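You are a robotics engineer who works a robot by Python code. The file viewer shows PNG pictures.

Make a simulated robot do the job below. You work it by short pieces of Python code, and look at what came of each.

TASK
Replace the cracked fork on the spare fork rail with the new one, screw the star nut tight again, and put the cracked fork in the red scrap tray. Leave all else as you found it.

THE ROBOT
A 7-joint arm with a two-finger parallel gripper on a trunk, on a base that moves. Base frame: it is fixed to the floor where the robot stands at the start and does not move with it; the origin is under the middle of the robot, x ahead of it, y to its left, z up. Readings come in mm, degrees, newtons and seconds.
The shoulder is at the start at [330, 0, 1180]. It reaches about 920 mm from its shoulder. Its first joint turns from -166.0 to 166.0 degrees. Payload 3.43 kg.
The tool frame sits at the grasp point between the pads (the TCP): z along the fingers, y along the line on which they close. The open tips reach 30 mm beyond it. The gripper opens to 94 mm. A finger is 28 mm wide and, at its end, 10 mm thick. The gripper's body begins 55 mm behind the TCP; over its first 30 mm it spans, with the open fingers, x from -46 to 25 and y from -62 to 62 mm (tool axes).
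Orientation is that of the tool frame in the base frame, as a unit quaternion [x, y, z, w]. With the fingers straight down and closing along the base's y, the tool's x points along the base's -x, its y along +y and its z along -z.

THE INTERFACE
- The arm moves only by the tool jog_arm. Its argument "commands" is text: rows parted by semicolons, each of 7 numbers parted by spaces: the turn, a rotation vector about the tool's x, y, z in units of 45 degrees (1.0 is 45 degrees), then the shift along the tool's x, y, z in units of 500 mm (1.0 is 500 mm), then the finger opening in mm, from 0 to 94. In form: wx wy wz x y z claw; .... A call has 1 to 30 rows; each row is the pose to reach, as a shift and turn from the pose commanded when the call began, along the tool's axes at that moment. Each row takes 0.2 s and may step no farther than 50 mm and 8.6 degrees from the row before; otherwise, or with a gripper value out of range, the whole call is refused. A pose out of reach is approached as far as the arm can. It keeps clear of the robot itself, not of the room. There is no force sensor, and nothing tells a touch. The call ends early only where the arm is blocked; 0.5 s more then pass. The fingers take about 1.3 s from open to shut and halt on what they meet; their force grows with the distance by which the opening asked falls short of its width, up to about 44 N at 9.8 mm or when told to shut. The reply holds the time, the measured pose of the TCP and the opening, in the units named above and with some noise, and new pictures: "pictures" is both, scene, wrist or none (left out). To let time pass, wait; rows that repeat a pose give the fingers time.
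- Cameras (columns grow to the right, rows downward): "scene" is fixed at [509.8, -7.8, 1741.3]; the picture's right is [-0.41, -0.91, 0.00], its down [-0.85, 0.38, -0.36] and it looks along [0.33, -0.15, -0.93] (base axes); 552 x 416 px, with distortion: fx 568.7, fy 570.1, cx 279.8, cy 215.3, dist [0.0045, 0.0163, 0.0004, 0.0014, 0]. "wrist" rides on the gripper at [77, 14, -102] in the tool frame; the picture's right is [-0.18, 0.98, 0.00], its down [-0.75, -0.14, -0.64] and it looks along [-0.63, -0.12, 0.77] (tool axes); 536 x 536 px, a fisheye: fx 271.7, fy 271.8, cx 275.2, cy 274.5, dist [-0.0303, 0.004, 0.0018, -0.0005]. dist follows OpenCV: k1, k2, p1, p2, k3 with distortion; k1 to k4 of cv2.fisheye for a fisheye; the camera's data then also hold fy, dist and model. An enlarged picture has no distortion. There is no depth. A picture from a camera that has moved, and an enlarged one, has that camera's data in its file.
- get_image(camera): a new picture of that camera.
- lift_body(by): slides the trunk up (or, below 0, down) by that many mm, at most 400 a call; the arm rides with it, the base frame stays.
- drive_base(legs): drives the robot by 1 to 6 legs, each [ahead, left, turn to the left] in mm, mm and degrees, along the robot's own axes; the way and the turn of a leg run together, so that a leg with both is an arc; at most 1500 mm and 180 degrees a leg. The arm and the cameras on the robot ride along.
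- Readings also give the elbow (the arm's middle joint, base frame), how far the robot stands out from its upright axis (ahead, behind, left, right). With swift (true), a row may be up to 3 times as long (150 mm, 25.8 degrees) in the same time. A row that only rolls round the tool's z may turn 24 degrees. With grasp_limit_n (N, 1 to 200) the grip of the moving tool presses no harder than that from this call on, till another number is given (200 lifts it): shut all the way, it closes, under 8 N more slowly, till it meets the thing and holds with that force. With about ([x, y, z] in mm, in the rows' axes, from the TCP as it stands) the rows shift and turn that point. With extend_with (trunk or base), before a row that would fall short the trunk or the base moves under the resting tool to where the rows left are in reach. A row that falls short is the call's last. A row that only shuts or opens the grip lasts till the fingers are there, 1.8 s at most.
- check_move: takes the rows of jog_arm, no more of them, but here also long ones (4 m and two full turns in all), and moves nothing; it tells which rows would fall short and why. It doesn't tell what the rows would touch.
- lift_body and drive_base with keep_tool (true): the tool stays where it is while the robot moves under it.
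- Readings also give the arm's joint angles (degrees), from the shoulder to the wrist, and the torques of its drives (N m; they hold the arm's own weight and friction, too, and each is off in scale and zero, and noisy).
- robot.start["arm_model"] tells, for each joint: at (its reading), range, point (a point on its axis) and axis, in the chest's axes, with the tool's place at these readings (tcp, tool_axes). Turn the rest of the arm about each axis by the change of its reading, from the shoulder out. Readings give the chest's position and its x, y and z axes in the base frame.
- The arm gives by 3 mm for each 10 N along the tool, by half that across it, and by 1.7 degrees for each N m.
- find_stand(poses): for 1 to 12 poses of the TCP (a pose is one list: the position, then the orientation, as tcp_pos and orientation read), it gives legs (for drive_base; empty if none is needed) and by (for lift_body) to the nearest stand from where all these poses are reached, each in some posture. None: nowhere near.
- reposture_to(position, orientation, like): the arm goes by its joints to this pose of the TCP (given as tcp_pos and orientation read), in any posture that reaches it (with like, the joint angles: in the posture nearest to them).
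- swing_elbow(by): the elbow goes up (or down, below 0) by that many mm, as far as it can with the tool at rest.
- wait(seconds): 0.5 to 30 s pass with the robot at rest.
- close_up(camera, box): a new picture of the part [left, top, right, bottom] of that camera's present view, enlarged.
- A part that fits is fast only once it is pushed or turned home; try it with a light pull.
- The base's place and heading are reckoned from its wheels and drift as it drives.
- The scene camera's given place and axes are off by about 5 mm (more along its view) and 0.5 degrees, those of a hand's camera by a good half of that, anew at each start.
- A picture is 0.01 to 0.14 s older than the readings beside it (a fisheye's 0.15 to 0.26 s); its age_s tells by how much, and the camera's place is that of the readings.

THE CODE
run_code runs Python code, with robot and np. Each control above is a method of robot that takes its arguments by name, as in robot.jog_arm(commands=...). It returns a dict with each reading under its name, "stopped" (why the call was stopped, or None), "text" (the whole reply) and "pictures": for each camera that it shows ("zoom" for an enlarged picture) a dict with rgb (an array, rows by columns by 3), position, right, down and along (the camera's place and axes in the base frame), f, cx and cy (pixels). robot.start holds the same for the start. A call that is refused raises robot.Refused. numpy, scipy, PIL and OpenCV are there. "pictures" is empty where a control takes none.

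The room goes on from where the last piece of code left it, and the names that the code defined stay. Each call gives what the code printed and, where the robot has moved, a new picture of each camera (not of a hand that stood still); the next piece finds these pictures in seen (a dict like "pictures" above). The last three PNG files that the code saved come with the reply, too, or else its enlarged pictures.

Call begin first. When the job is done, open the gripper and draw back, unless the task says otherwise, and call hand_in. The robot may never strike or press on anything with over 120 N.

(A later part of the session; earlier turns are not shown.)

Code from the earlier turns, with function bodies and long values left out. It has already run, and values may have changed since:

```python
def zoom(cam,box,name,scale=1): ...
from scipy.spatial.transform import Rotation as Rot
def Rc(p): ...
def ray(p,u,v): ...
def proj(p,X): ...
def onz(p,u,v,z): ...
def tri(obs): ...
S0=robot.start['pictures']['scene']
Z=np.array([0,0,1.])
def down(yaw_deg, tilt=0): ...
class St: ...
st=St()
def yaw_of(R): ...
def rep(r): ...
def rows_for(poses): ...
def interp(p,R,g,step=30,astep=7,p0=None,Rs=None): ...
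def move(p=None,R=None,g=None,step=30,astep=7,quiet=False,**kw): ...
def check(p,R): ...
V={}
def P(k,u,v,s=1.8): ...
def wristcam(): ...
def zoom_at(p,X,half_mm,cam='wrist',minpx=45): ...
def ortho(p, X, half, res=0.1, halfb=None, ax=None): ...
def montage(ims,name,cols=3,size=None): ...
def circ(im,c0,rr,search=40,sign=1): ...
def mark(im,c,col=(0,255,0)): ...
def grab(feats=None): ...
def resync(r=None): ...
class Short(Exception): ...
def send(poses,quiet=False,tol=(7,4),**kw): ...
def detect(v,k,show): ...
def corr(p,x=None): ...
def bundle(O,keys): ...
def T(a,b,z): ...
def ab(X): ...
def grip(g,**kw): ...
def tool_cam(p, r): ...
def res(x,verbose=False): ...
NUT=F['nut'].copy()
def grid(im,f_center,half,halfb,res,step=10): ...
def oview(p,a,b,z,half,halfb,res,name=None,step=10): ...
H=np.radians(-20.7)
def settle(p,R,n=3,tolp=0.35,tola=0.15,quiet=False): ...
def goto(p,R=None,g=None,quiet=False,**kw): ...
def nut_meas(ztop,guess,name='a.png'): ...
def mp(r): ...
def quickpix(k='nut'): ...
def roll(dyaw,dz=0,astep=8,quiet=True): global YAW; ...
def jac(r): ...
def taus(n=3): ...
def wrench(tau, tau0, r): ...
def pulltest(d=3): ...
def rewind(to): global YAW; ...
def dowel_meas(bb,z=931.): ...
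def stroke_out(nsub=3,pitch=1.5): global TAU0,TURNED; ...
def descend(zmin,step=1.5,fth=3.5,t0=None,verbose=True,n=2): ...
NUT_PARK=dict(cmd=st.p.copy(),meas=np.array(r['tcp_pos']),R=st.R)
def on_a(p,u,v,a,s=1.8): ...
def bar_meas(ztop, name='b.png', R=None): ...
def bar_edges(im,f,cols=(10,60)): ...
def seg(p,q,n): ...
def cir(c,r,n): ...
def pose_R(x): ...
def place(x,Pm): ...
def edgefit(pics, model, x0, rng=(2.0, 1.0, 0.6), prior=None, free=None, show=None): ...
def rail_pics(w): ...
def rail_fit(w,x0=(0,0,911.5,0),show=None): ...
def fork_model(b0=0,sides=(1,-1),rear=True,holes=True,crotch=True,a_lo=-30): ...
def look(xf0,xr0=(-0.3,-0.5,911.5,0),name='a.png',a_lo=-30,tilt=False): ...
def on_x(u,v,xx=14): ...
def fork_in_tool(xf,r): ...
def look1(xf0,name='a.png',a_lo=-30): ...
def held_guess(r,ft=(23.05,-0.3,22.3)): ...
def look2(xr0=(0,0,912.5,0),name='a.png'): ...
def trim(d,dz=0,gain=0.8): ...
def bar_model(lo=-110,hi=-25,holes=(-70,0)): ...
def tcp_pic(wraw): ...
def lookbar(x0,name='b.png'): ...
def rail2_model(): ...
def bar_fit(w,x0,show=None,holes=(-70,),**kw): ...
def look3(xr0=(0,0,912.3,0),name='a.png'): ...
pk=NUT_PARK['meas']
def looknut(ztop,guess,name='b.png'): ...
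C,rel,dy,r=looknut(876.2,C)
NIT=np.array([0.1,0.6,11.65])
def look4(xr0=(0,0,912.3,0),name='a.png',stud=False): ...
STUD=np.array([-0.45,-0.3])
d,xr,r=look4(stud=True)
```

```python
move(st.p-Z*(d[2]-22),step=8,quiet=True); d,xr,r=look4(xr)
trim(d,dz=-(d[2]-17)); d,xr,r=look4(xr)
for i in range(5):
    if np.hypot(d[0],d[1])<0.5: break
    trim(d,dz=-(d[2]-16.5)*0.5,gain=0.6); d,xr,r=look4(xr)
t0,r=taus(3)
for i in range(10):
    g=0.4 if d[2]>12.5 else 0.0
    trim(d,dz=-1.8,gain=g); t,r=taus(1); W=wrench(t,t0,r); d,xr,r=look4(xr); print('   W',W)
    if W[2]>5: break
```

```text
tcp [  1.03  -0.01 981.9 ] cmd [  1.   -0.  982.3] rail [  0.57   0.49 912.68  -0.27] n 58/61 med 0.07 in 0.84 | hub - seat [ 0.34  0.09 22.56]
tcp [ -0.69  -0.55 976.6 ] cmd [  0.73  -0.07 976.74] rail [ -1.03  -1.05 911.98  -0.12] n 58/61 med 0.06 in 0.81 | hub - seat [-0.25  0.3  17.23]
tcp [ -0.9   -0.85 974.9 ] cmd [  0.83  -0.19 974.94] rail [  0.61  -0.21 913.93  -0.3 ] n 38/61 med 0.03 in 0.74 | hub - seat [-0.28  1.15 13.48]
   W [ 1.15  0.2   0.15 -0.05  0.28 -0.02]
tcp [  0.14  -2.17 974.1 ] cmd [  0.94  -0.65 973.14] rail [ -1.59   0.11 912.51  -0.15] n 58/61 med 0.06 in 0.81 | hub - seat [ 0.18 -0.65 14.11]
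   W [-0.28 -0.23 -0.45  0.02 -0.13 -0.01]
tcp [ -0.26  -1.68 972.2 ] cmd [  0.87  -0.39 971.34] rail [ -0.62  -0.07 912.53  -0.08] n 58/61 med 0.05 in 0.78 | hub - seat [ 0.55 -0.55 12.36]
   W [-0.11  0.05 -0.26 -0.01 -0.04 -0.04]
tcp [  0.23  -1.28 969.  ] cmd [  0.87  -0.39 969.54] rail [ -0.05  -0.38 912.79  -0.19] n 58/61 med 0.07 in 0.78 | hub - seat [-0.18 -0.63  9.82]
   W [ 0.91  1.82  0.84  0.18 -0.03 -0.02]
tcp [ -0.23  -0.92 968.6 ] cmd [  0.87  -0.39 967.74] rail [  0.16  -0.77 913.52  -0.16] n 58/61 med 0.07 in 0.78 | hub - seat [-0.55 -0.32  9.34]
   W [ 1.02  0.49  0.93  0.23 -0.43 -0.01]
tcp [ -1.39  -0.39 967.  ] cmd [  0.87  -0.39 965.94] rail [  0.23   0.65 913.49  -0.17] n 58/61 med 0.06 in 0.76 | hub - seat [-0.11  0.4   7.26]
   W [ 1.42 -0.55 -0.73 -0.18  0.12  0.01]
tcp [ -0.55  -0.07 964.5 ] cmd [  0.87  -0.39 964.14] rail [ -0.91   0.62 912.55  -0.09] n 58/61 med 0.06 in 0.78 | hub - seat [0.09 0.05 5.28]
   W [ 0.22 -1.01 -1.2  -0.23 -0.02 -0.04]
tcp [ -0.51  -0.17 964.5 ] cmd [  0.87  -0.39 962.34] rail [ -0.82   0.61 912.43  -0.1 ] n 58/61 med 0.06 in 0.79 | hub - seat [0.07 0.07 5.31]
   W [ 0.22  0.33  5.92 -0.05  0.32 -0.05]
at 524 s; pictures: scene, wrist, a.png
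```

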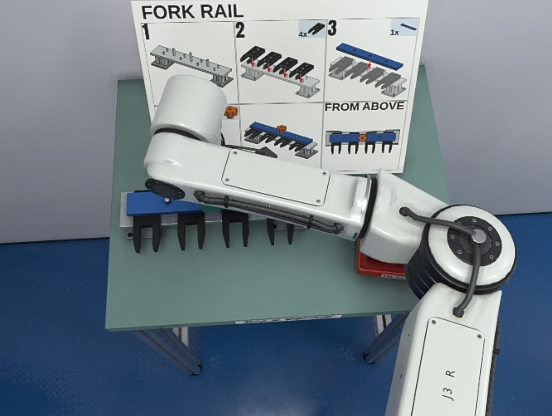

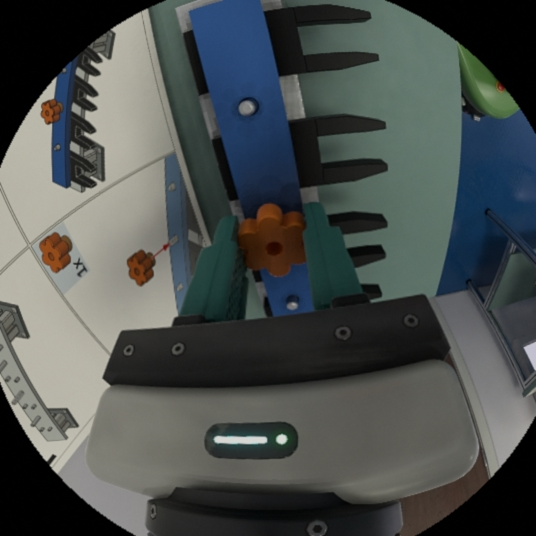

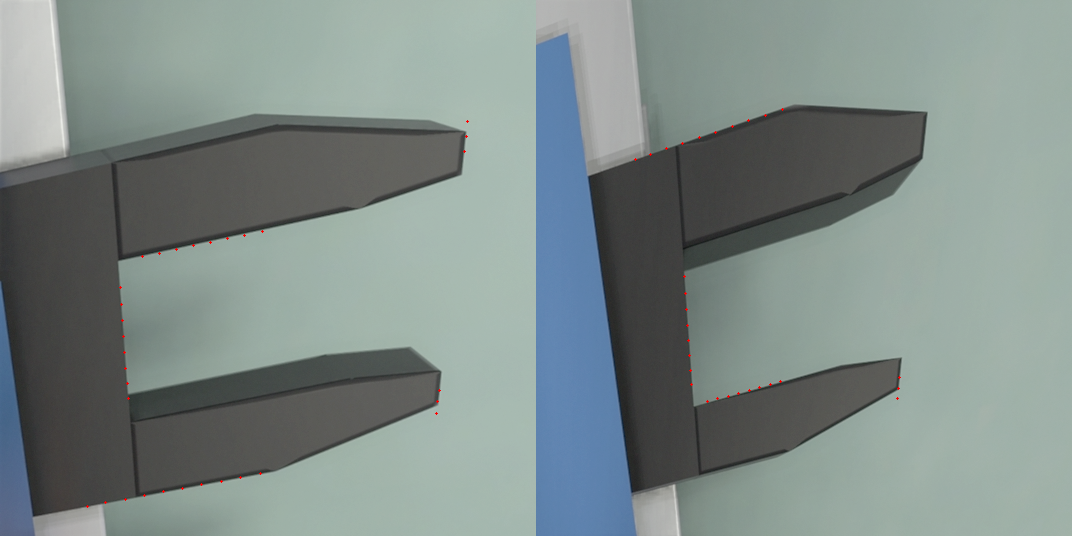

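```python
YAW=yaw_of(st.R); print(YAW); SCREWED=0; TAU0=t0
move(st.p+Z*0.4,quiet=True)
def turn_in(deg,pitch=1.3):
    global SCREWED
    roll(-deg,dz=-pitch*deg/360); SCREWED+=deg
    t,r=taus(1); W=wrench(t,TAU0,r); lag=(yaw_of(Rot.from_quat(r['orientation']))-YAW+180)%360-180
    print('in %.0f'%SCREWED,'yaw %.1f lag %.1f'%(YAW,lag),'tcp',mp(r),'cmd z %.1f'%st.p[2],'W',W,'tau7',t[6],'g',r['gripper_width']); return W,lag,t,r
for dd in (30,45,50,YAW+104.9-125):
    W,lag,t,r=turn_in(dd)
    if abs(W[5])>0.4: break
W,w0,w1=pulltest(4.5); move(st.p-Z*3.0,quiet=True)
```

```text
69.6
in 30 yaw 39.6 lag -0.2 tcp [ -0.77  -0.05 964.4 ] cmd z 962.6 W [-0.49 -0.02  4.72 -0.06  0.26  0.04] tau7 0.03 g 35.1
in 75 yaw -5.4 lag -0.2 tcp [ -1.78  -0.22 963.4 ] cmd z 962.5 W [ 0.89  0.07  7.47 -0.15  0.56  0.07] tau7 0.06 g 35.1
in 125 yaw -55.4 lag -0.1 tcp [ -1.73   0.23 963.3 ] cmd z 962.3 W [ 2.91  2.34  5.41 -0.01  1.46  0.03] tau7 0.03 g 35.1
in 174 yaw -104.9 lag -0.1 tcp [ -0.07   0.64 965.3 ] cmd z 962.1 W [ 7.38  4.8   7.98 -0.32  1.79  0.07] tau7 0.06 g 35.1
pull: dz 0.0 dW [-0.   -1.2  -9.55 -0.19 -0.01  0.01]
at 535 s; pictures: scene, wrist
```

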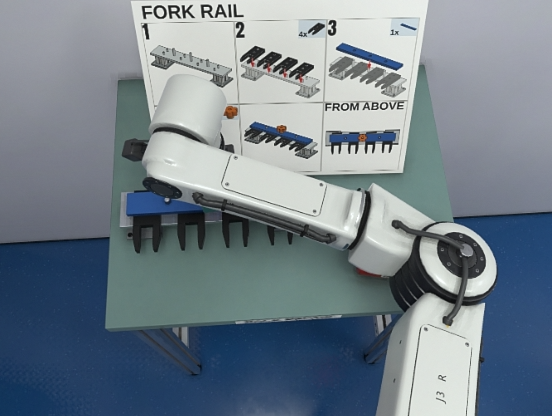

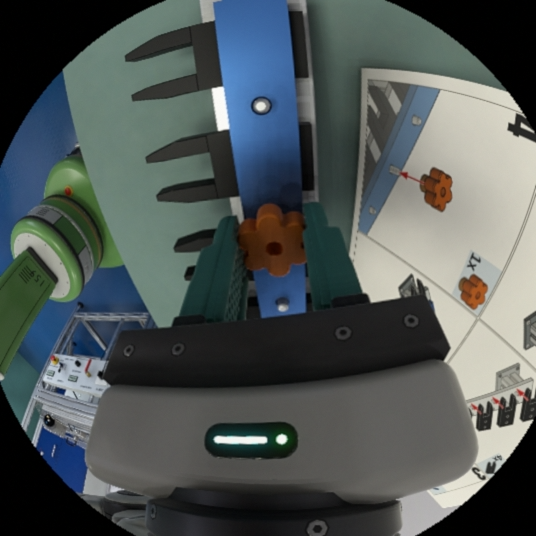

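```python
print(st.last['elbow'])
move(st.p+Z*1.5,quiet=True)
W,w0,w1=pulltest(3.5); print('pic dz',tcp_pic(w1)[0][2]-tcp_pic(w0)[0][2],'image change',np.abs(w1['rgb'].astype(float)-w0['rgb']).mean())
move(st.p-Z*4.0,quiet=True); print(ab(st.p))
```

```text
[597.3, -244.0, 1120.1]
pull: dz 0.0 dW [ 0.21  1.05 -7.7   0.47 -0.41  0.02]
pic dz 0.07175277004330383 image change 5.918181944753843
[  0.87  -0.39 964.61]
at 539 s; pictures: scene, wrist
```

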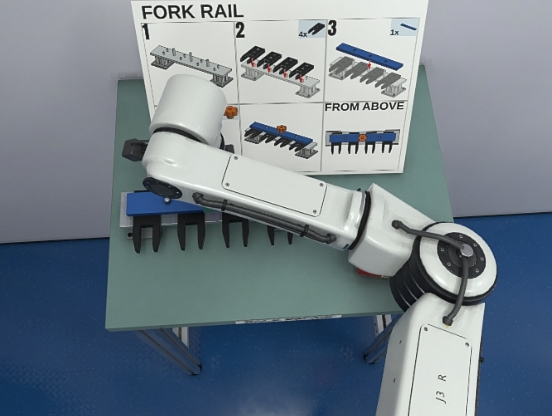

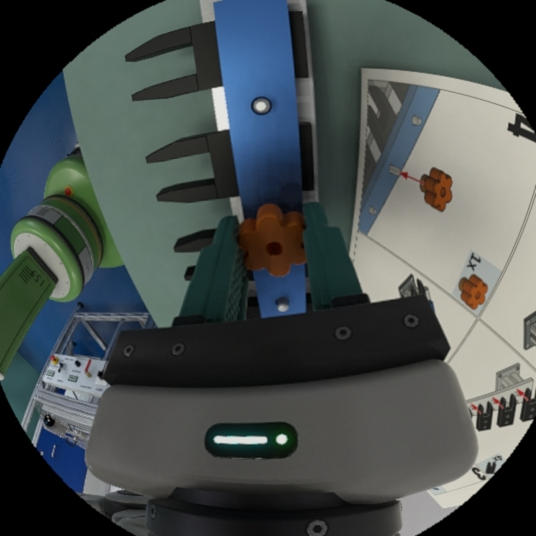

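```python
def regrip(to=195.1):
    global TAU0
    grip(60); r=rewind(to)
    zt=948.0+max(0,5.3-SCREWED/360*1.3)
    C,rel,dy,r=looknut(zt,NUT,'b.png')
    for i in range(3):
        if abs(rel[0])<0.7 and abs(rel[1]-0.6)<1.0 and abs(rel[2]-12)<1.5: break
        move(st.p+st.R.apply([rel[0]*.6,(rel[1]-0.6)*.6,(rel[2]-12)*.6]),quiet=True); C,rel,dy,r=looknut(zt,NUT,'b.png')
    if abs(dy)>1.0: roll(dy)
    TAU0,r=taus(2); print('elbow',r['elbow']); grip(0)
def screw(total,step=10,lim=0.3,pitch=1.3,verbose=False):
    global SCREWED
    log=[]
    for i in range(int(round(total/step))):
        r=roll(-step,dz=-pitch*step/360,astep=8); SCREWED+=step
        t7=r['joint torques'][6]-TAU0[6]; lag=(yaw_of(Rot.from_quat(r['orientation']))-YAW+180)%360-180
        log.append(t7)
        if verbose: print('in %.1f t7 %.2f lag %.1f g %.1f'%(SCREWED,t7,lag,r['gripper_width']))
        if abs(t7)>lim: print('torque',t7,'at',SCREWED); break
    t,r=taus(1); print('SCREWED',SCREWED,'t7',np.round(log,2),'\n tcp',mp(r),'cmd',ab(st.p),'W',wrench(t,TAU0,r),'g',r['gripper_width'])
    return abs(log[-1])>lim
regrip(); hit=screw(300)
```

```text
t540.3 tcp [876.1 -53.  965.5] err [-2.91  0.2   0.89] rot err [ 0.25  0.05 -0.21] yaw -105.1 g 60.1 stop: None
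   q [48.8, 74.9, -82.4, 102.6, 76.7, -100.3, 156.7] tau [0.33, 22.16, 12.59, 2.21, -1.39, -0.08, 0.01]
nut centre [878.53 -52.76 952.67] ab [  0.26  -0.15 952.67] hole r 4.35 lobe phase from A 34.8 rc,rl [13.25  5.94] cost 2.24
  tcp [  0.31  -1.78 963.8 ] nut in tool [ 0.68 -0.36 11.76] yaw to flats -0.6
elbow [600.9, -256.6, 1188.0]
t548.7 tcp [877.6 -53.8 964.7] err [-1.41 -0.6   0.09] rot err [ 0.02 -0.11 -0.28] yaw -165.2 g 35.2 stop: None
   q [49.3, 86.8, -93.1, 102.6, 86.2, -87.6, -141.3] tau [1.22, 23.56, 13.99, -0.45, -2.32, -0.27, -0.06]
SCREWED 474.5 t7 [ 0.08 -0.02  0.06  0.02  0.02  0.08  0.02  0.06 -0.02 -0.06  0.06  0.02  0.    0.02  0.08  0.02  0.04  0.02  0.06  0.04  0.04  0.06  0.08  0.06  0.05  0.05
  0.02  0.08  0.02  0.04] 
 tcp [  0.04  -0.49 963.4 ] cmd [  0.87  -0.39 963.53] W [ 3.57  3.36 -5.59  0.06  1.31  0.04] g 35.2
at 572 s; pictures: scene, wrist, b.png
```

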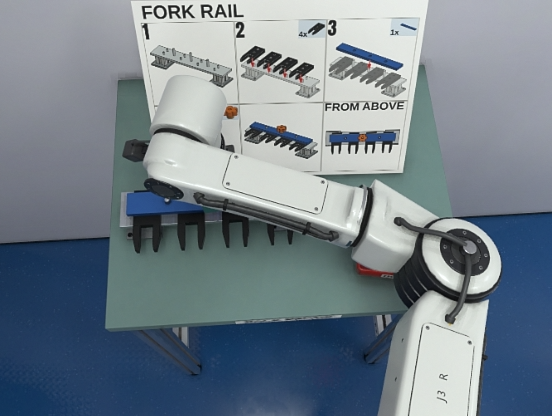

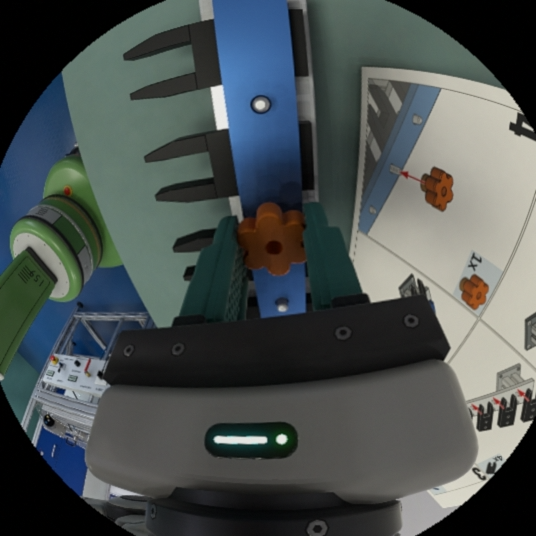

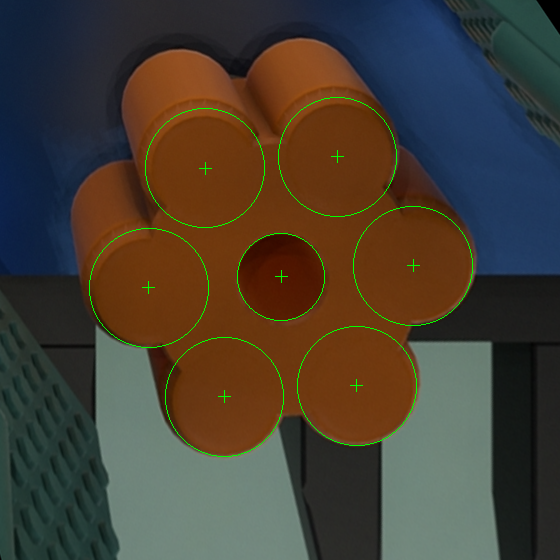

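```python
for k in range(2):
    regrip(); hit=screw(300)
    if hit: break
```

```text
t573.5 tcp [877.3 -53.6 964.4] err [-1.71 -0.4   0.87] rot err [-0.04 -0.32 -0.37] yaw -105.3 g 60.2 stop: None
   q [49.0, 77.6, -83.8, 102.7, 79.0, -98.6, 157.4] tau [0.74, 21.95, 13.17, 2.06, -1.36, -0.05, -0.04]
nut centre [878.02 -53.22 951.59] ab [ -0.05  -0.76 951.59] hole r 4.35 lobe phase from A 34.9 rc,rl [13.27  5.97] cost 2.04
  tcp [  0.37  -0.8  964.9 ] nut in tool [ 0.94 -0.79 13.74] yaw to flats -0.5
nut centre [877.91 -51.89 951.59] ab [ -0.62   0.44 951.59] hole r 4.33 lobe phase from A 35.0 rc,rl [13.23  5.97] cost 2.14
  tcp [  2.7   -0.45 964.3 ] nut in tool [-0.44 -0.64 12.92] yaw to flats -0.5
nut centre [877.53 -53.13 951.59] ab [ -0.54  -0.85 951.59] hole r 4.38 lobe phase from A 35.0 rc,rl [13.34  6.02] cost 1.91
  tcp [ -1.11  -0.29 963.6 ] nut in tool [ 0.04  0.37 13.14] yaw to flats -0.4
elbow [600.1, -257.5, 1181.1]
t584.2 tcp [877.6 -52.2 963.5] err [-1.29 -0.6   1.57] rot err [-0.  -0.  -0.4] yaw -165.3 g 34.9 stop: None
   q [49.2, 86.5, -92.9, 102.4, 86.0, -87.9, -141.3] tau [0.7, 23.05, 14.03, 0.18, -2.0, -0.18, -0.03]
SCREWED 774.5 t7 [0.06 0.07 0.04 0.07 0.08 0.09 0.   0.14 0.1  0.06 0.1  0.06 0.06 0.07 0.09 0.1  0.1  0.06 0.07 0.03 0.05 0.02 0.05 0.11 0.06 0.06 0.09 0.09 0.06 0.09] 
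 tcp [ -0.41   0.41 962.3 ] cmd [  0.19   1.06 960.85] W [ 9.32  1.35 -1.67 -0.36  1.12  0.08] g 34.9
t608.0 tcp [877.3 -51.8 963.6] err [-1.59 -0.2   2.75] rot err [ 0.07 -0.09 -0.21] yaw -105.1 g 60.3 stop: None
   q [48.4, 75.8, -82.1, 102.6, 77.6, -100.6, 157.2] tau [0.57, 22.27, 12.87, 2.03, -1.38, -0.1, -0.03]
nut centre [878.8  -52.17 950.5 ] ab [  0.31   0.5  950.5 ] hole r 4.35 lobe phase from A 34.8 rc,rl [13.27  5.94] cost 2.08
  tcp [ -1.66  -0.81 962.9 ] nut in tool [ 1.03  1.12 11.89] yaw to flats -0.6
nut centre [878.45 -52.78 950.5 ] ab [  0.2  -0.2 950.5] hole r 4.35 lobe phase from A 35.0 rc,rl [13.31  5.94] cost 1.97
  tcp [  1.13   0.02 962.8 ] nut in tool [-0.13  0.41 11.66] yaw to flats -0.6
elbow [601.1, -256.6, 1176.3]
t617.4 tcp [879.1 -51.7 961.4] err [-0.47  0.04  0.48] rot err [-0.31 -0.27 -0.28] yaw -165.2 g 35.2 stop: None
   q [49.2, 86.8, -91.9, 102.7, 86.1, -88.8, -141.2] tau [0.66, 21.32, 12.27, 0.81, -0.67, -0.47, 0.01]
SCREWED 1074.5 t7 [-0.02  0.04  0.06  0.06  0.04  0.03  0.06  0.09  0.05  0.03  0.07  0.04  0.1   0.04  0.02  0.02  0.04  0.04  0.08  0.09  0.04  0.04  0.01  0.03  0.04  0.03
  0.04  0.07  0.06  0.06] 
 tcp [ -0.24   0.25 960.6 ] cmd [  0.87   1.17 959.83] W [ -1.79   1.92 -10.38   0.23   0.81   0.04] g 35.2
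at 640 s; pictures: scene, wrist, b.png
```

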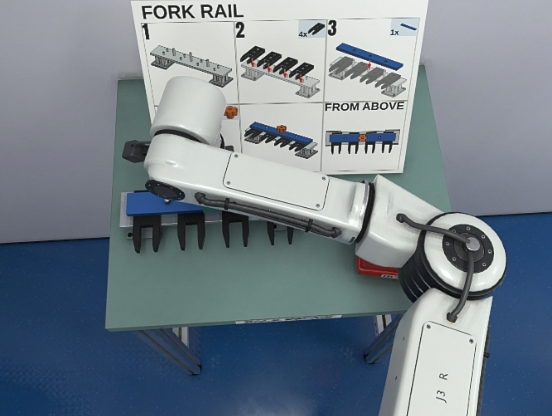

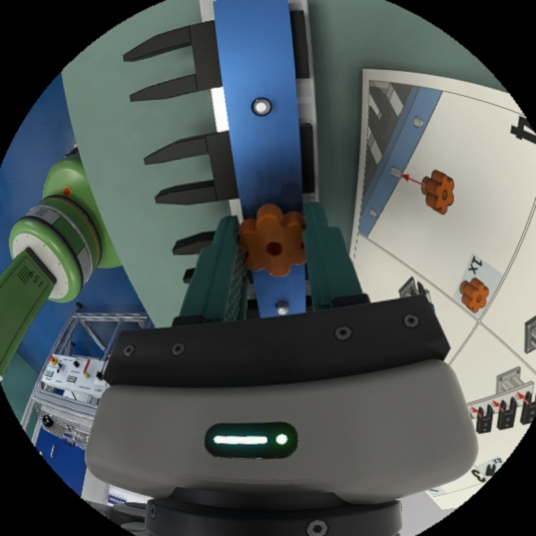

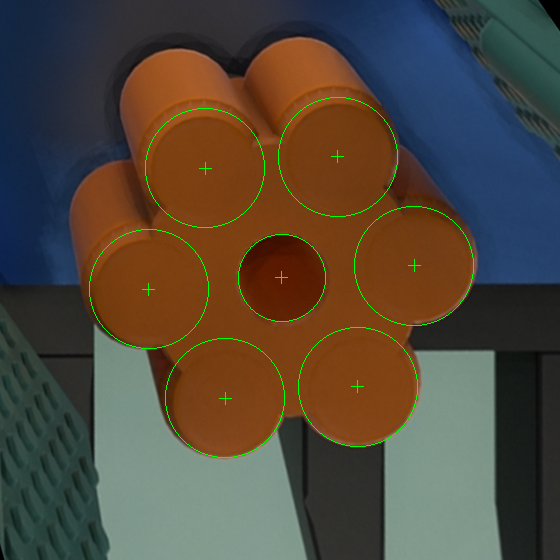

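```python
regrip(); hit=screw(300,step=5,lim=0.25)
```

```text
t642.1 tcp [878.3 -53.2 963.4] err [-1.27 -1.46  3.57] rot err [ 0.32 -0.04 -0.37] yaw -105.3 g 60.1 stop: None
   q [49.1, 82.2, -85.0, 102.8, 83.4, -96.3, 158.4] tau [0.74, 22.48, 13.28, 1.32, -1.36, -0.09, 0.0]
nut centre [878.91 -52.56 949.42] ab [  0.55   0.17 949.42] hole r 4.29 lobe phase from A 34.9 rc,rl [13.13  5.92] cost 2.32
  tcp [ -0.28   0.35 964.  ] nut in tool [ 1.11  1.71 13.52] yaw to flats -0.6
nut centre [877.57 -53.71 949.42] ab [ -0.3   -1.38 949.42] hole r 4.36 lobe phase from A 34.8 rc,rl [13.33  6.  ] cost 1.92
  tcp [  1.81  -0.36 963.4 ] nut in tool [-0.42  1.34 13.97] yaw to flats -0.6
nut centre [878.83 -52.45 949.42] ab [  0.44   0.24 949.42] hole r 4.38 lobe phase from A 34.8 rc,rl [13.37  5.96] cost 2.05
  tcp [  0.58  -0.5  961.6 ] nut in tool [-0.54 -0.01 13.27] yaw to flats -0.7
elbow [600.5, -255.4, 1164.4]
t653.1 tcp [878.9 -50.8 960.8] err [-1.36  1.9   3.06] rot err [-0.   -0.   -0.28] yaw -165.2 g 35.1 stop: None
   q [49.2, 89.5, -90.2, 102.8, 89.3, -89.9, -141.2] tau [0.86, 22.94, 13.56, 0.69, -1.26, -0.62, -0.01]
SCREWED 1374.5 t7 [ 0.04  0.08  0.    0.02  0.06  0.08  0.06  0.08  0.08  0.06  0.04  0.08  0.08  0.08  0.1   0.06  0.04  0.06  0.08  0.1   0.04  0.06  0.12 -0.01  0.02  0.06
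  0.08  0.06  0.06  0.08  0.06  0.08  0.08  0.1   0.04  0.08  0.08  0.06  0.04  0.06  0.08 -0.01  0.06  0.06 -0.02  0.06  0.08  0.08  0.1  -0.02  0.02  0.04
  0.02  0.08  0.06  0.04  0.04  0.04  0.08  0.04] 
 tcp [  0.22   0.43 961.4 ] cmd [  1.86   0.52 956.66] W [ 2.42  2.47 -4.45  0.12  0.7   0.06] g 35.1
at 686 s; pictures: scene, wrist, b.png
```

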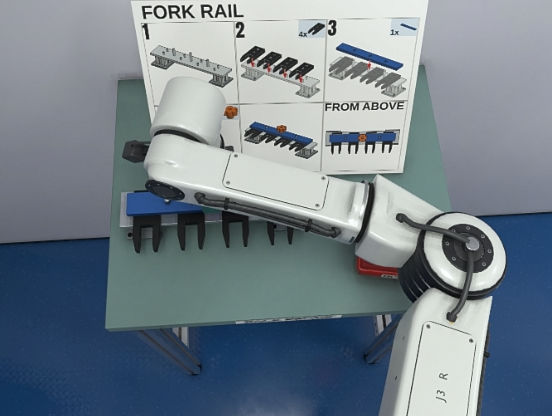

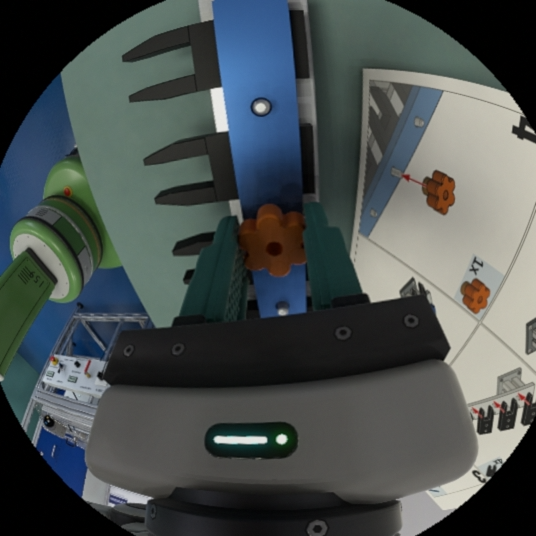

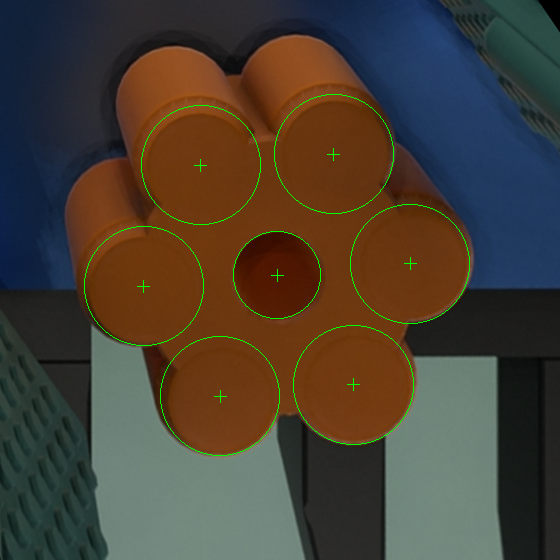

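```python
grip(60); resync(); st.R=down(YAW)
regrip(); hit=screw(240,step=3,lim=0.25)
```

```text
t687.4 tcp [878.4 -53.  963.4] err [-1.86 -0.3   6.74] rot err [ 0.07 -0.09 -0.21] yaw -105.1 g 59.8 stop: None
   q [49.1, 82.1, -85.4, 102.8, 83.3, -96.0, 158.1] tau [0.33, 21.93, 13.14, 1.44, -1.33, -0.06, -0.04]
PROBLEM t: 687.4
tcp_pos: [878.4, -53.0, 963.4]
orientation: [0.794, 0.608, 0.001, 0.0]
gripper_width: 59.8
joint angles: [49.1, 82.1, -85.4, 102.8, 83.3, -96.0, 158.1]
joint torques: [0.33, 21.93, 13.14, 1.44, -1.33, -0.06, -0.04]
elbow: [599.3, -254.8, 1136.8]
joints allow a turn about the tool's z of: [10.0, -330.0]
trunk travel left (down, up): [-381.0, 229.0]
robot x, y, heading: [2.5, -0.2, -0.0]
stands out: [934.0, 450.0, 290.0, 330.0]
chest position: [330.3, 0.2, 1185.0]
chest axes: [[1.0, -0.0001, -0.0002], [0.0001, 1.0, 0.0], [0.0002, 0.0, 1.0]]
Traceback (most recent call last):
  File "code67", line 2, in <module>
    grip(60); resync(); st.R=down(YAW)
    ~~~~^^^^
  File "code16", line 3, in grip
    r=send([(st.p,st.R,g)],quiet=True,**kw); r=robot.wait(seconds=0.6); rep(r); st.last=r; return r
  File "code11", line 11, in send
    rep(r); print('PROBLEM',r['text']); resync(r); raise Short()
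                                                   ^^^^^^^^^^^^^
Short
at 687 s; pictures: scene, wrist
```

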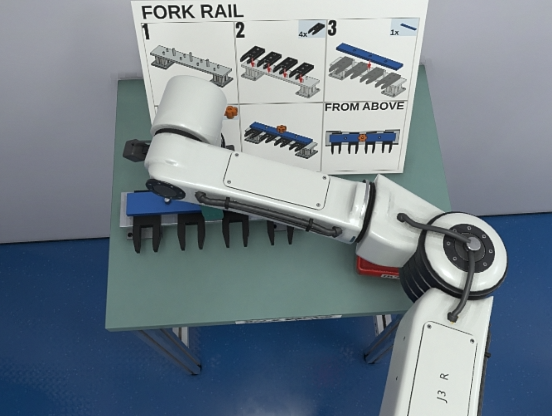

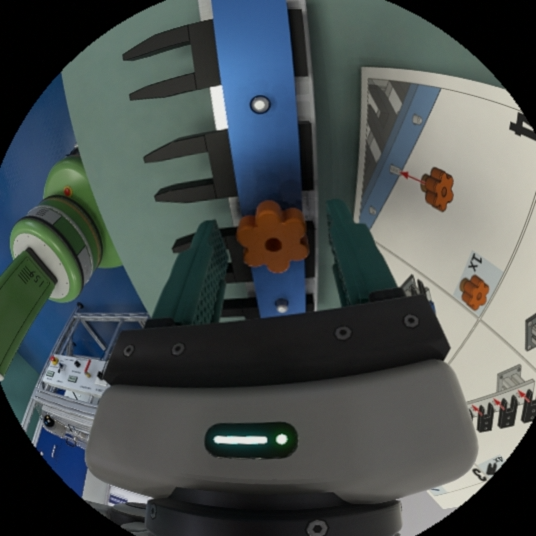

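```python
resync(); move(T(0.5,0,960.5),down(YAW),quiet=True)
regrip(); hit=screw(240,step=3,lim=0.25)
```

```text
t689.2 tcp [880.6 -51.8 960. ] err [ 1.79  0.9  -0.5 ] rot err [ 0.07 -0.09 -0.21] yaw -105.1 g 59.8 stop: None
   q [48.8, 81.8, -85.6, 102.3, 83.0, -95.9, 157.9] tau [0.62, 22.01, 13.45, 1.36, -1.39, -0.06, -0.03]
nut centre [879.2  -52.23 948.34] ab [  0.7    0.58 948.34] hole r 4.35 lobe phase from A 34.9 rc,rl [13.33  5.95] cost 2.16
  tcp [  2.46  -0.11 958.6 ] nut in tool [-1.85 -0.43 10.71] yaw to flats -0.7
nut centre [877.66 -51.78 948.34] ab [ -0.9    0.45 948.34] hole r 4.35 lobe phase from A 34.9 rc,rl [13.34  5.93] cost 2.12
  tcp [  0.07  -0.59 959.9 ] nut in tool [ 0.19 -0.01 11.22] yaw to flats -0.7
elbow [598.7, -255.5, 1173.2]
t698.8 tcp [878.2 -53.3 960.5] err [ 0.63 -0.9  -0.77] rot err [-0.    0.   -0.04] yaw -164.9 g 35.3 stop: None
   q [49.2, 87.5, -91.6, 102.7, 87.2, -89.0, -141.5] tau [0.89, 22.3, 12.94, 0.14, -1.72, -0.13, 0.0]
torque 0.31 at 1464.5
SCREWED 1464.5 t7 [0.09 0.1  0.02 0.06 0.07 0.04 0.06 0.06 0.09 0.05 0.07 0.02 0.08 0.14 0.11 0.09 0.08 0.08 0.13 0.13 0.14 0.14 0.19 0.13 0.21 0.18 0.22 0.23 0.25 0.31] 
 tcp [  0.04  -1.35 960.3 ] cmd [ -0.76  -0.15 960.95] W [ 1.76 -0.45  1.3   0.02  0.51  0.2 ] g 35.3
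at 716 s; pictures: scene, wrist, b.png
```

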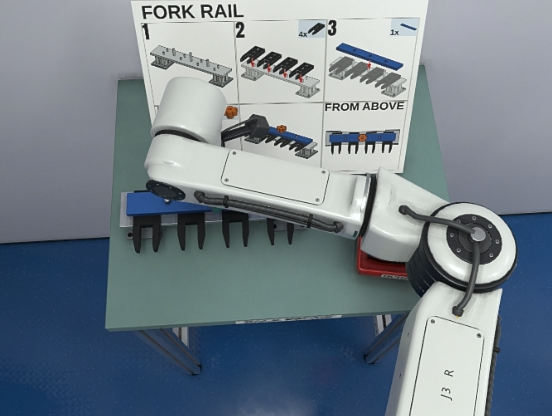

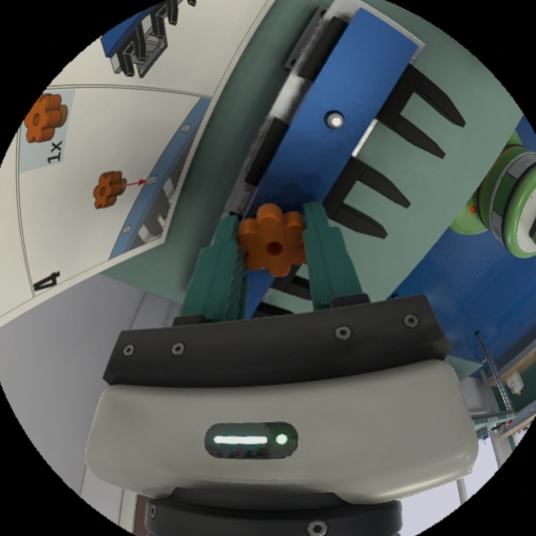

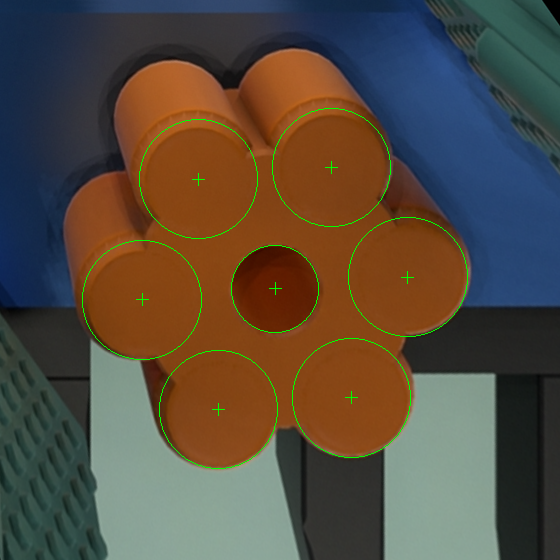

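```python
hit=screw(60,step=2,lim=0.8,verbose=True)
```

```text
in 1466.5 t7 0.21 lag 0.5 g 35.3
in 1468.5 t7 0.19 lag 0.3 g 35.3
in 1470.5 t7 0.32 lag 0.2 g 35.3
in 1472.5 t7 0.20 lag 0.6 g 35.3
in 1474.5 t7 0.25 lag 0.3 g 35.3
in 1476.5 t7 0.29 lag 0.1 g 35.3
in 1478.5 t7 0.27 lag 0.7 g 35.3
in 1480.5 t7 0.29 lag 0.4 g 35.3
in 1482.5 t7 0.26 lag 0.4 g 35.3
in 1484.5 t7 0.37 lag 0.3 g 35.3
in 1486.5 t7 0.37 lag 0.6 g 35.3
in 1488.5 t7 0.27 lag 0.5 g 35.3
in 1490.5 t7 0.38 lag 0.5 g 35.3
in 1492.5 t7 0.39 lag 0.3 g 35.3
in 1494.5 t7 0.35 lag 0.3 g 35.3
in 1496.5 t7 0.45 lag 0.5 g 35.3
in 1498.5 t7 0.35 lag 0.6 g 35.3
in 1500.5 t7 0.37 lag 0.5 g 35.3
in 1502.5 t7 0.38 lag 0.5 g 35.3
in 1504.5 t7 0.36 lag 0.8 g 35.3
in 1506.5 t7 0.37 lag 0.5 g 35.3
in 1508.5 t7 0.46 lag 0.5 g 35.3
in 1510.5 t7 0.51 lag 0.6 g 35.3
in 1512.5 t7 0.46 lag 0.8 g 35.3
in 1514.5 t7 0.45 lag 0.7 g 35.3
in 1516.5 t7 0.53 lag 0.8 g 35.3
in 1518.5 t7 0.53 lag 1.0 g 35.3
in 1520.5 t7 0.60 lag 1.0 g 35.3
in 1522.5 t7 0.52 lag 1.0 g 35.3
in 1524.5 t7 0.58 lag 1.0 g 35.3
SCREWED 1524.5 t7 [0.21 0.19 0.32 0.2  0.25 0.29 0.27 0.29 0.26 0.37 0.37 0.27 0.38 0.39 0.35 0.45 0.35 0.37 0.38 0.36 0.37 0.46 0.51 0.46 0.45 0.53 0.53 0.6  0.52 0.58] 
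 tcp [ -0.41  -0.45 960.3 ] cmd [ -0.76  -0.15 960.73] W [ 3.49 -0.32  1.8  -0.09  0.83  0.39] g 35.3
at 730 s; pictures: scene, wrist
```

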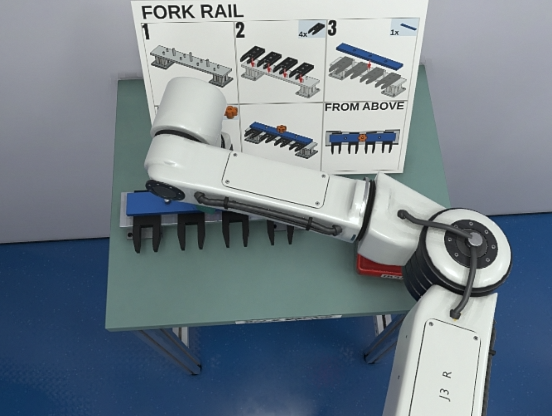

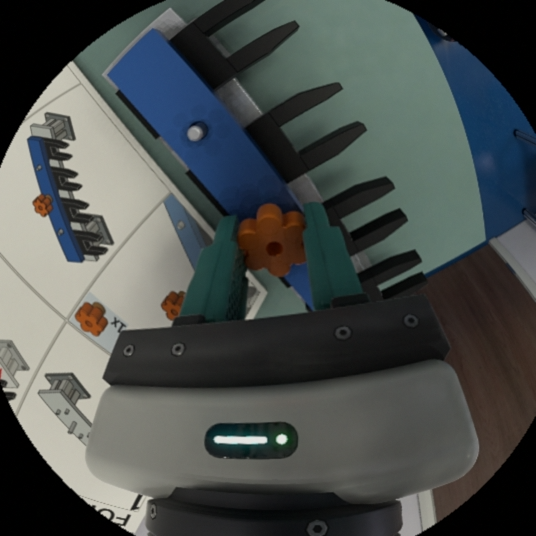

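```python
for i in range(42):
    r=roll(-3,dz=-0.01); SCREWED+=3
    t7=r['joint torques'][6]-TAU0[6]; lag=(yaw_of(Rot.from_quat(r['orientation']))-YAW+180)%360-180
    print('in %.1f t7 %.2f lag %.1f g %.1f'%(SCREWED,t7,lag,r['gripper_width']))
    if t7>1.05 or r['gripper_width']>35.9: break
t,r=taus(2); print(YAW,wrench(t,TAU0,r),t)
C,rel,dy,r=looknut(947.6,NUT,'b.png')
```

```text
in 1527.5 t7 0.60 lag 1.0 g 35.3
in 1530.5 t7 0.62 lag 1.0 g 35.3
in 1533.5 t7 0.61 lag 0.9 g 35.3
in 1536.5 t7 0.67 lag 0.9 g 35.3
in 1539.5 t7 0.65 lag 1.0 g 35.3
in 1542.5 t7 0.58 lag 1.1 g 35.3
in 1545.5 t7 0.72 lag 1.0 g 35.3
in 1548.5 t7 0.73 lag 1.0 g 35.3
in 1551.5 t7 0.75 lag 1.1 g 35.3
in 1554.5 t7 0.82 lag 1.1 g 35.3
in 1557.5 t7 0.81 lag 1.0 g 35.3
in 1560.5 t7 0.79 lag 1.1 g 35.3
in 1563.5 t7 0.90 lag 1.1 g 35.3
in 1566.5 t7 0.78 lag 1.1 g 35.3
in 1569.5 t7 0.89 lag 0.9 g 35.3
in 1572.5 t7 0.89 lag 1.4 g 35.3
in 1575.5 t7 0.94 lag 1.1 g 35.3
in 1578.5 t7 0.95 lag 1.3 g 35.3
in 1581.5 t7 0.91 lag 1.5 g 35.3
in 1584.5 t7 0.97 lag 1.5 g 35.3
in 1587.5 t7 0.95 lag 1.7 g 35.3
in 1590.5 t7 0.92 lag 1.3 g 35.3
in 1593.5 t7 1.12 lag 1.5 g 35.3
-23.900000000000006 [ 1.58 -1.1   2.46 -0.71  1.98  0.63] [ 0.52 21.76 14.3   0.81 -2.67  1.31  0.61]
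nut centre [878.51 -52.57 947.6 ] ab [  0.18   0.02 947.6 ] hole r 4.38 lobe phase from A 57.6 rc,rl [13.07  5.87] cost 3.07
  tcp [ -1.68  -1.04 959.8 ] nut in tool [ 0.22  0.6  11.4 ] yaw to flats 0.5
at 743 s; pictures: scene, wrist, b.png
```

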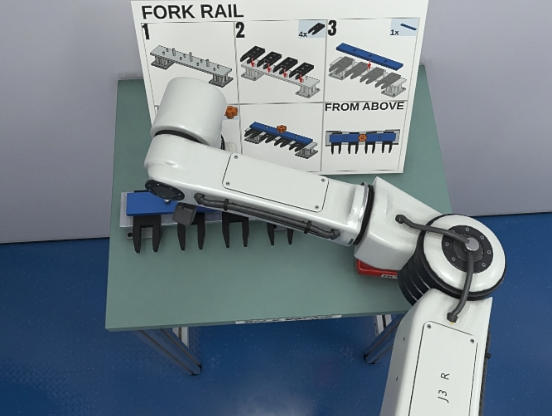

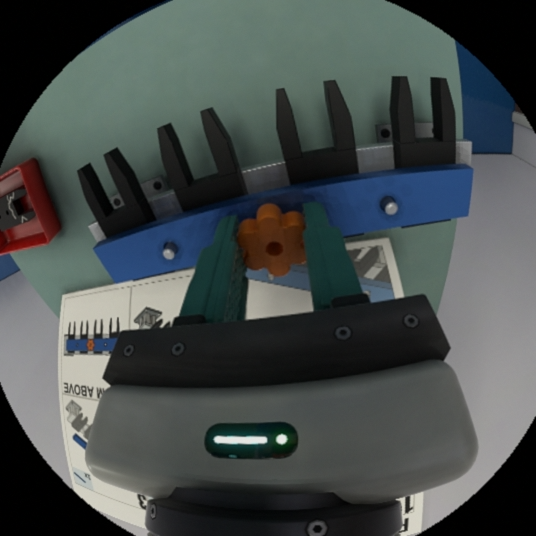

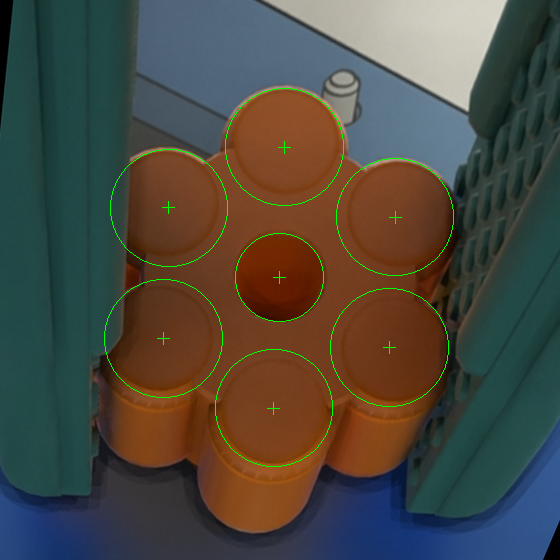

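```python
roll(0.8); r=grip(60)
C,rel,dy,r=looknut(947.6,NUT,None)
move(st.p+Z*25,step=6,quiet=True); move(T(-10,-10,1020),down(-21.5),step=12,quiet=True)
robot.wait(seconds=10)
C,rel,dy,r=looknut(947.6,NUT,None)
zt=corr(zoom('wrist',[115,95,445,280],'c.png',1.8))
I1,_=oview(corr(V['top']),-25,0,911.9,70,160,0.25); I2,_=oview(zt,-25,0,911.9,70,160,0.25); montage([I1,I2],'a.png',cols=1)
move(T(-120,0,1020),down(-21.5),g=94,step=20,quiet=True); move(T(-130,0,985),down(-21.5,-28),step=10,astep=5,quiet=True); r=robot.wait(seconds=0.8); rep(r)
zoom('wrist',[190,220,380,340],'b.png',1.8);
```

```text
t745.1 tcp [876.7 -53.1 960. ] err [-0.87 -0.7  -0.5 ] rot err [ 0.11 -0.02  0.14] yaw -23.0 g 60.0 stop: None
   q [49.0, 79.3, -85.8, 102.4, 80.5, -96.3, 75.5] tau [0.32, 22.59, 12.95, 1.34, -1.33, -0.11, -0.02]
nut centre [877.99 -51.35 947.6 ] ab [ -0.74   0.98 947.6 ] hole r 4.38 lobe phase from A 57.5 rc,rl [13.31  5.85] cost 2.64
  tcp [ -1.29  -1.21 960.  ] nut in tool [ 0.25  0.59 12.18] yaw to flats -0.2
nut centre [878.8  -52.56 947.6 ] ab [  0.44   0.13 947.6 ] hole r 4.40 lobe phase from A 57.5 rc,rl [13.36  6.03] cost 2.27
  tcp [  -9.75   -9.11 1017.  ] nut in tool [-9.09  9.66 70.57] yaw to flats -1.5
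t763.1 tcp [757.9  -4.  983.7] err [ 1.17  2.57 -1.3 ] rot err [-0.16 -0.16 -0.4 ] yaw -21.9 g 94.0 stop: None
   q [57.9, 88.3, -100.2, 144.9, 54.0, -95.0, 109.2] tau [0.55, 16.33, 11.12, 1.19, -1.87, -0.31, -0.01]
at 763 s; pictures: scene, wrist, c.png, a.png, b.png
```

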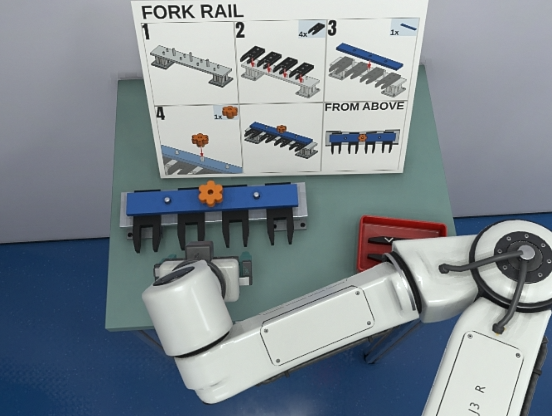

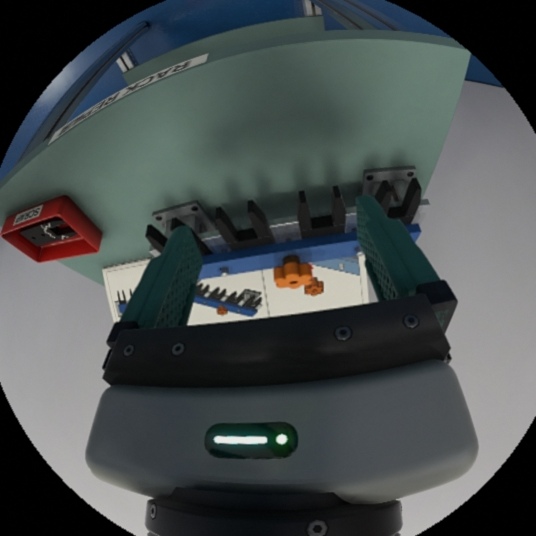

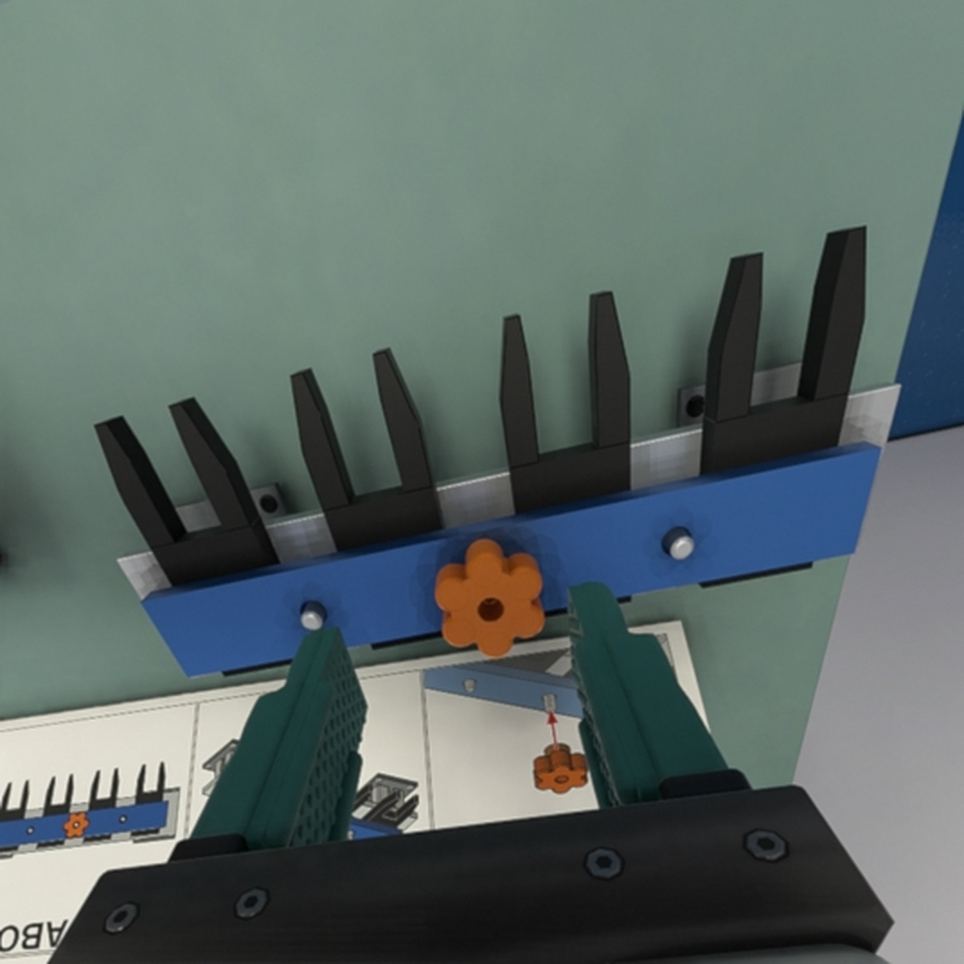

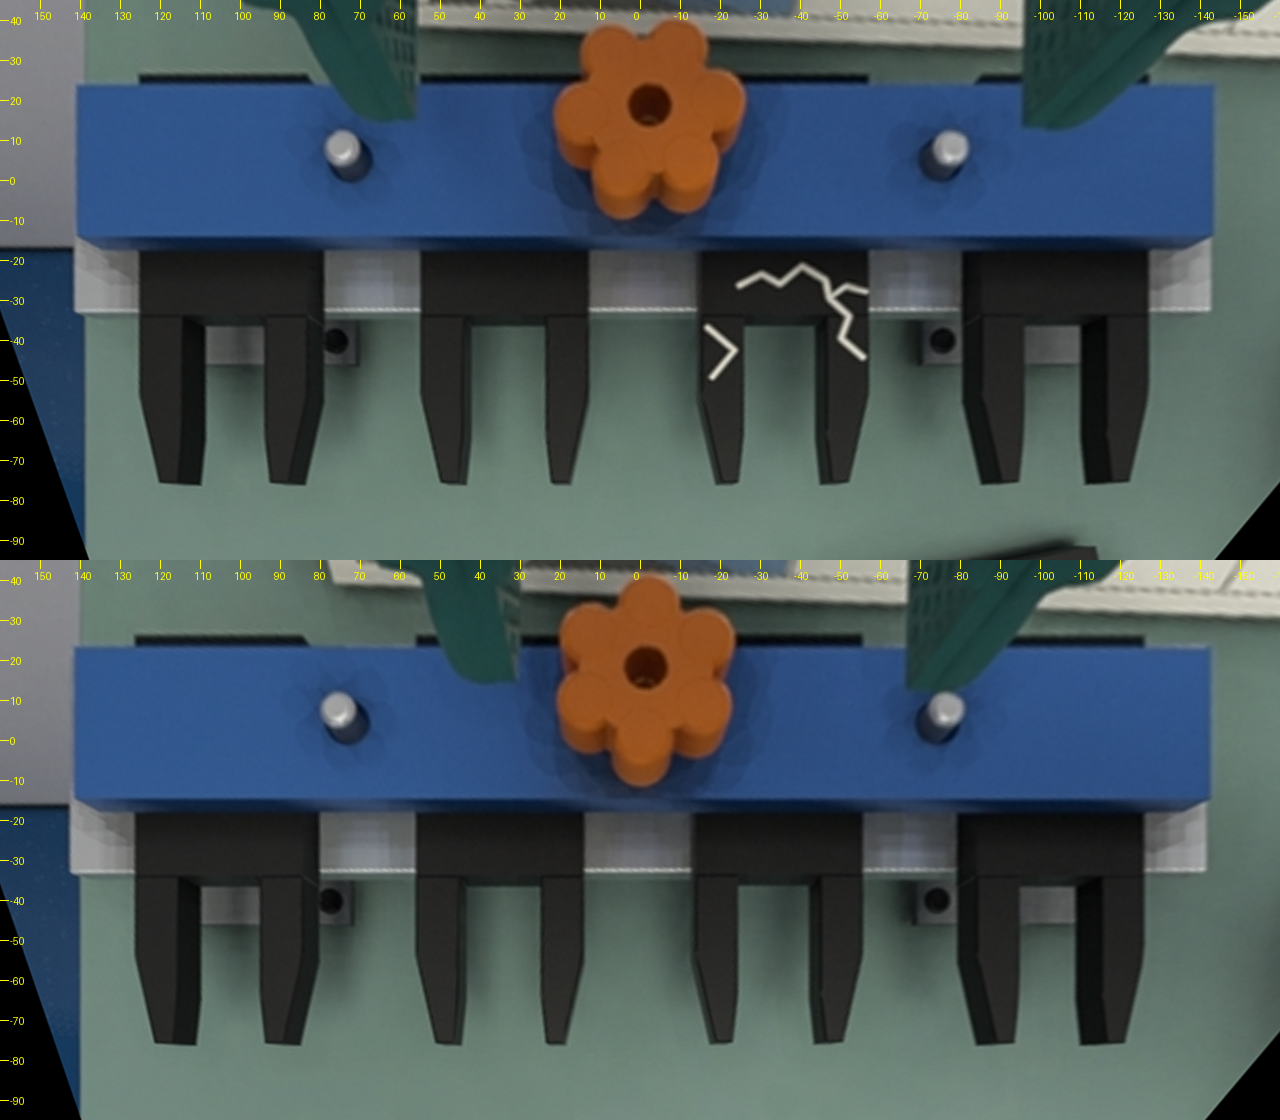

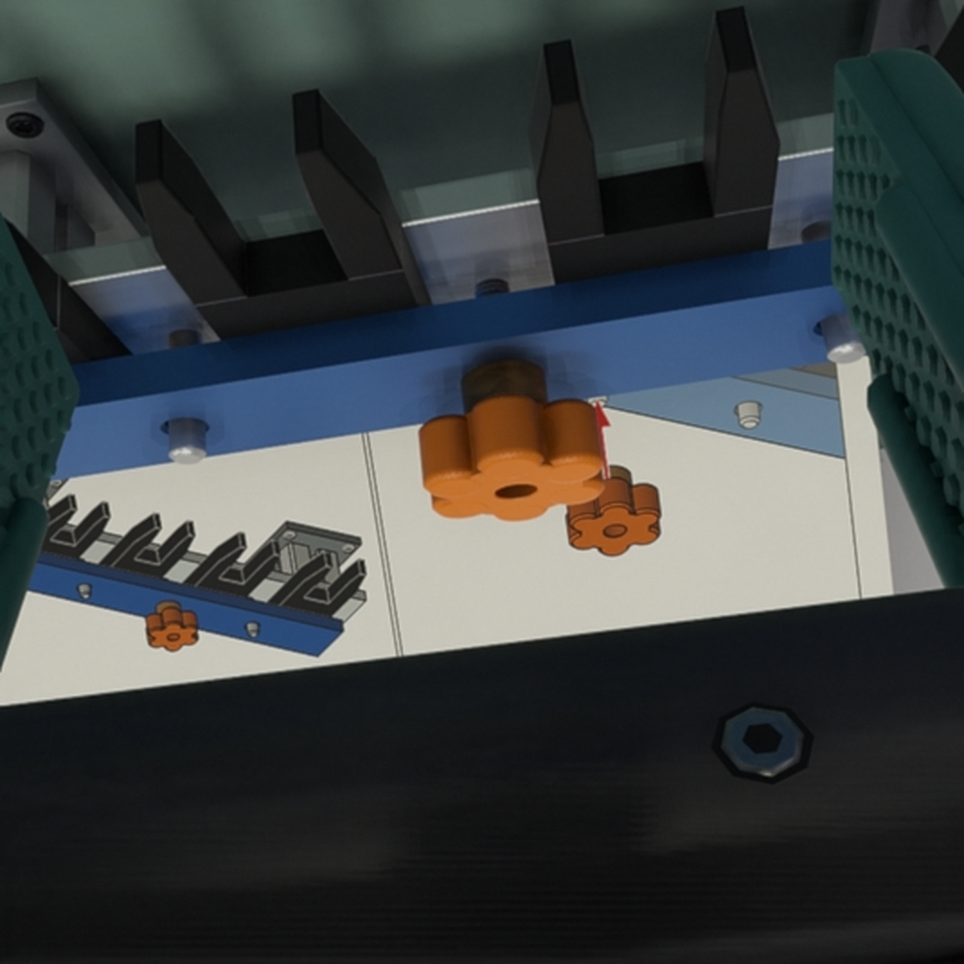

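```python
move(T(-130,0,1080),down(-21.5),step=15,astep=5,quiet=True)
move([600,-360,1140],down(-5),step=25,quiet=True); r=robot.wait(seconds=1.0); rep(r)
s1=robot.get_image(camera='scene')['pictures']['scene']
montage([S0['rgb'],s1['rgb']],'a.png',cols=2)
zoom('scene',[110,160,470,330],'b.png',2.0);
```

```text
t769.6 tcp [ 600.3 -356.6 1142.2] err [0.3 3.4 2.2] rot err [-0.35 -0.1   0.07] yaw -4.9 g 94.0 stop: None
   q [106.8, 102.5, -72.4, 120.4, 109.5, -98.3, 22.0] tau [0.6, 18.2, 12.29, -2.1, -1.36, -0.11, 0.0]
at 770 s; pictures: scene, wrist, a.png, b.png
```

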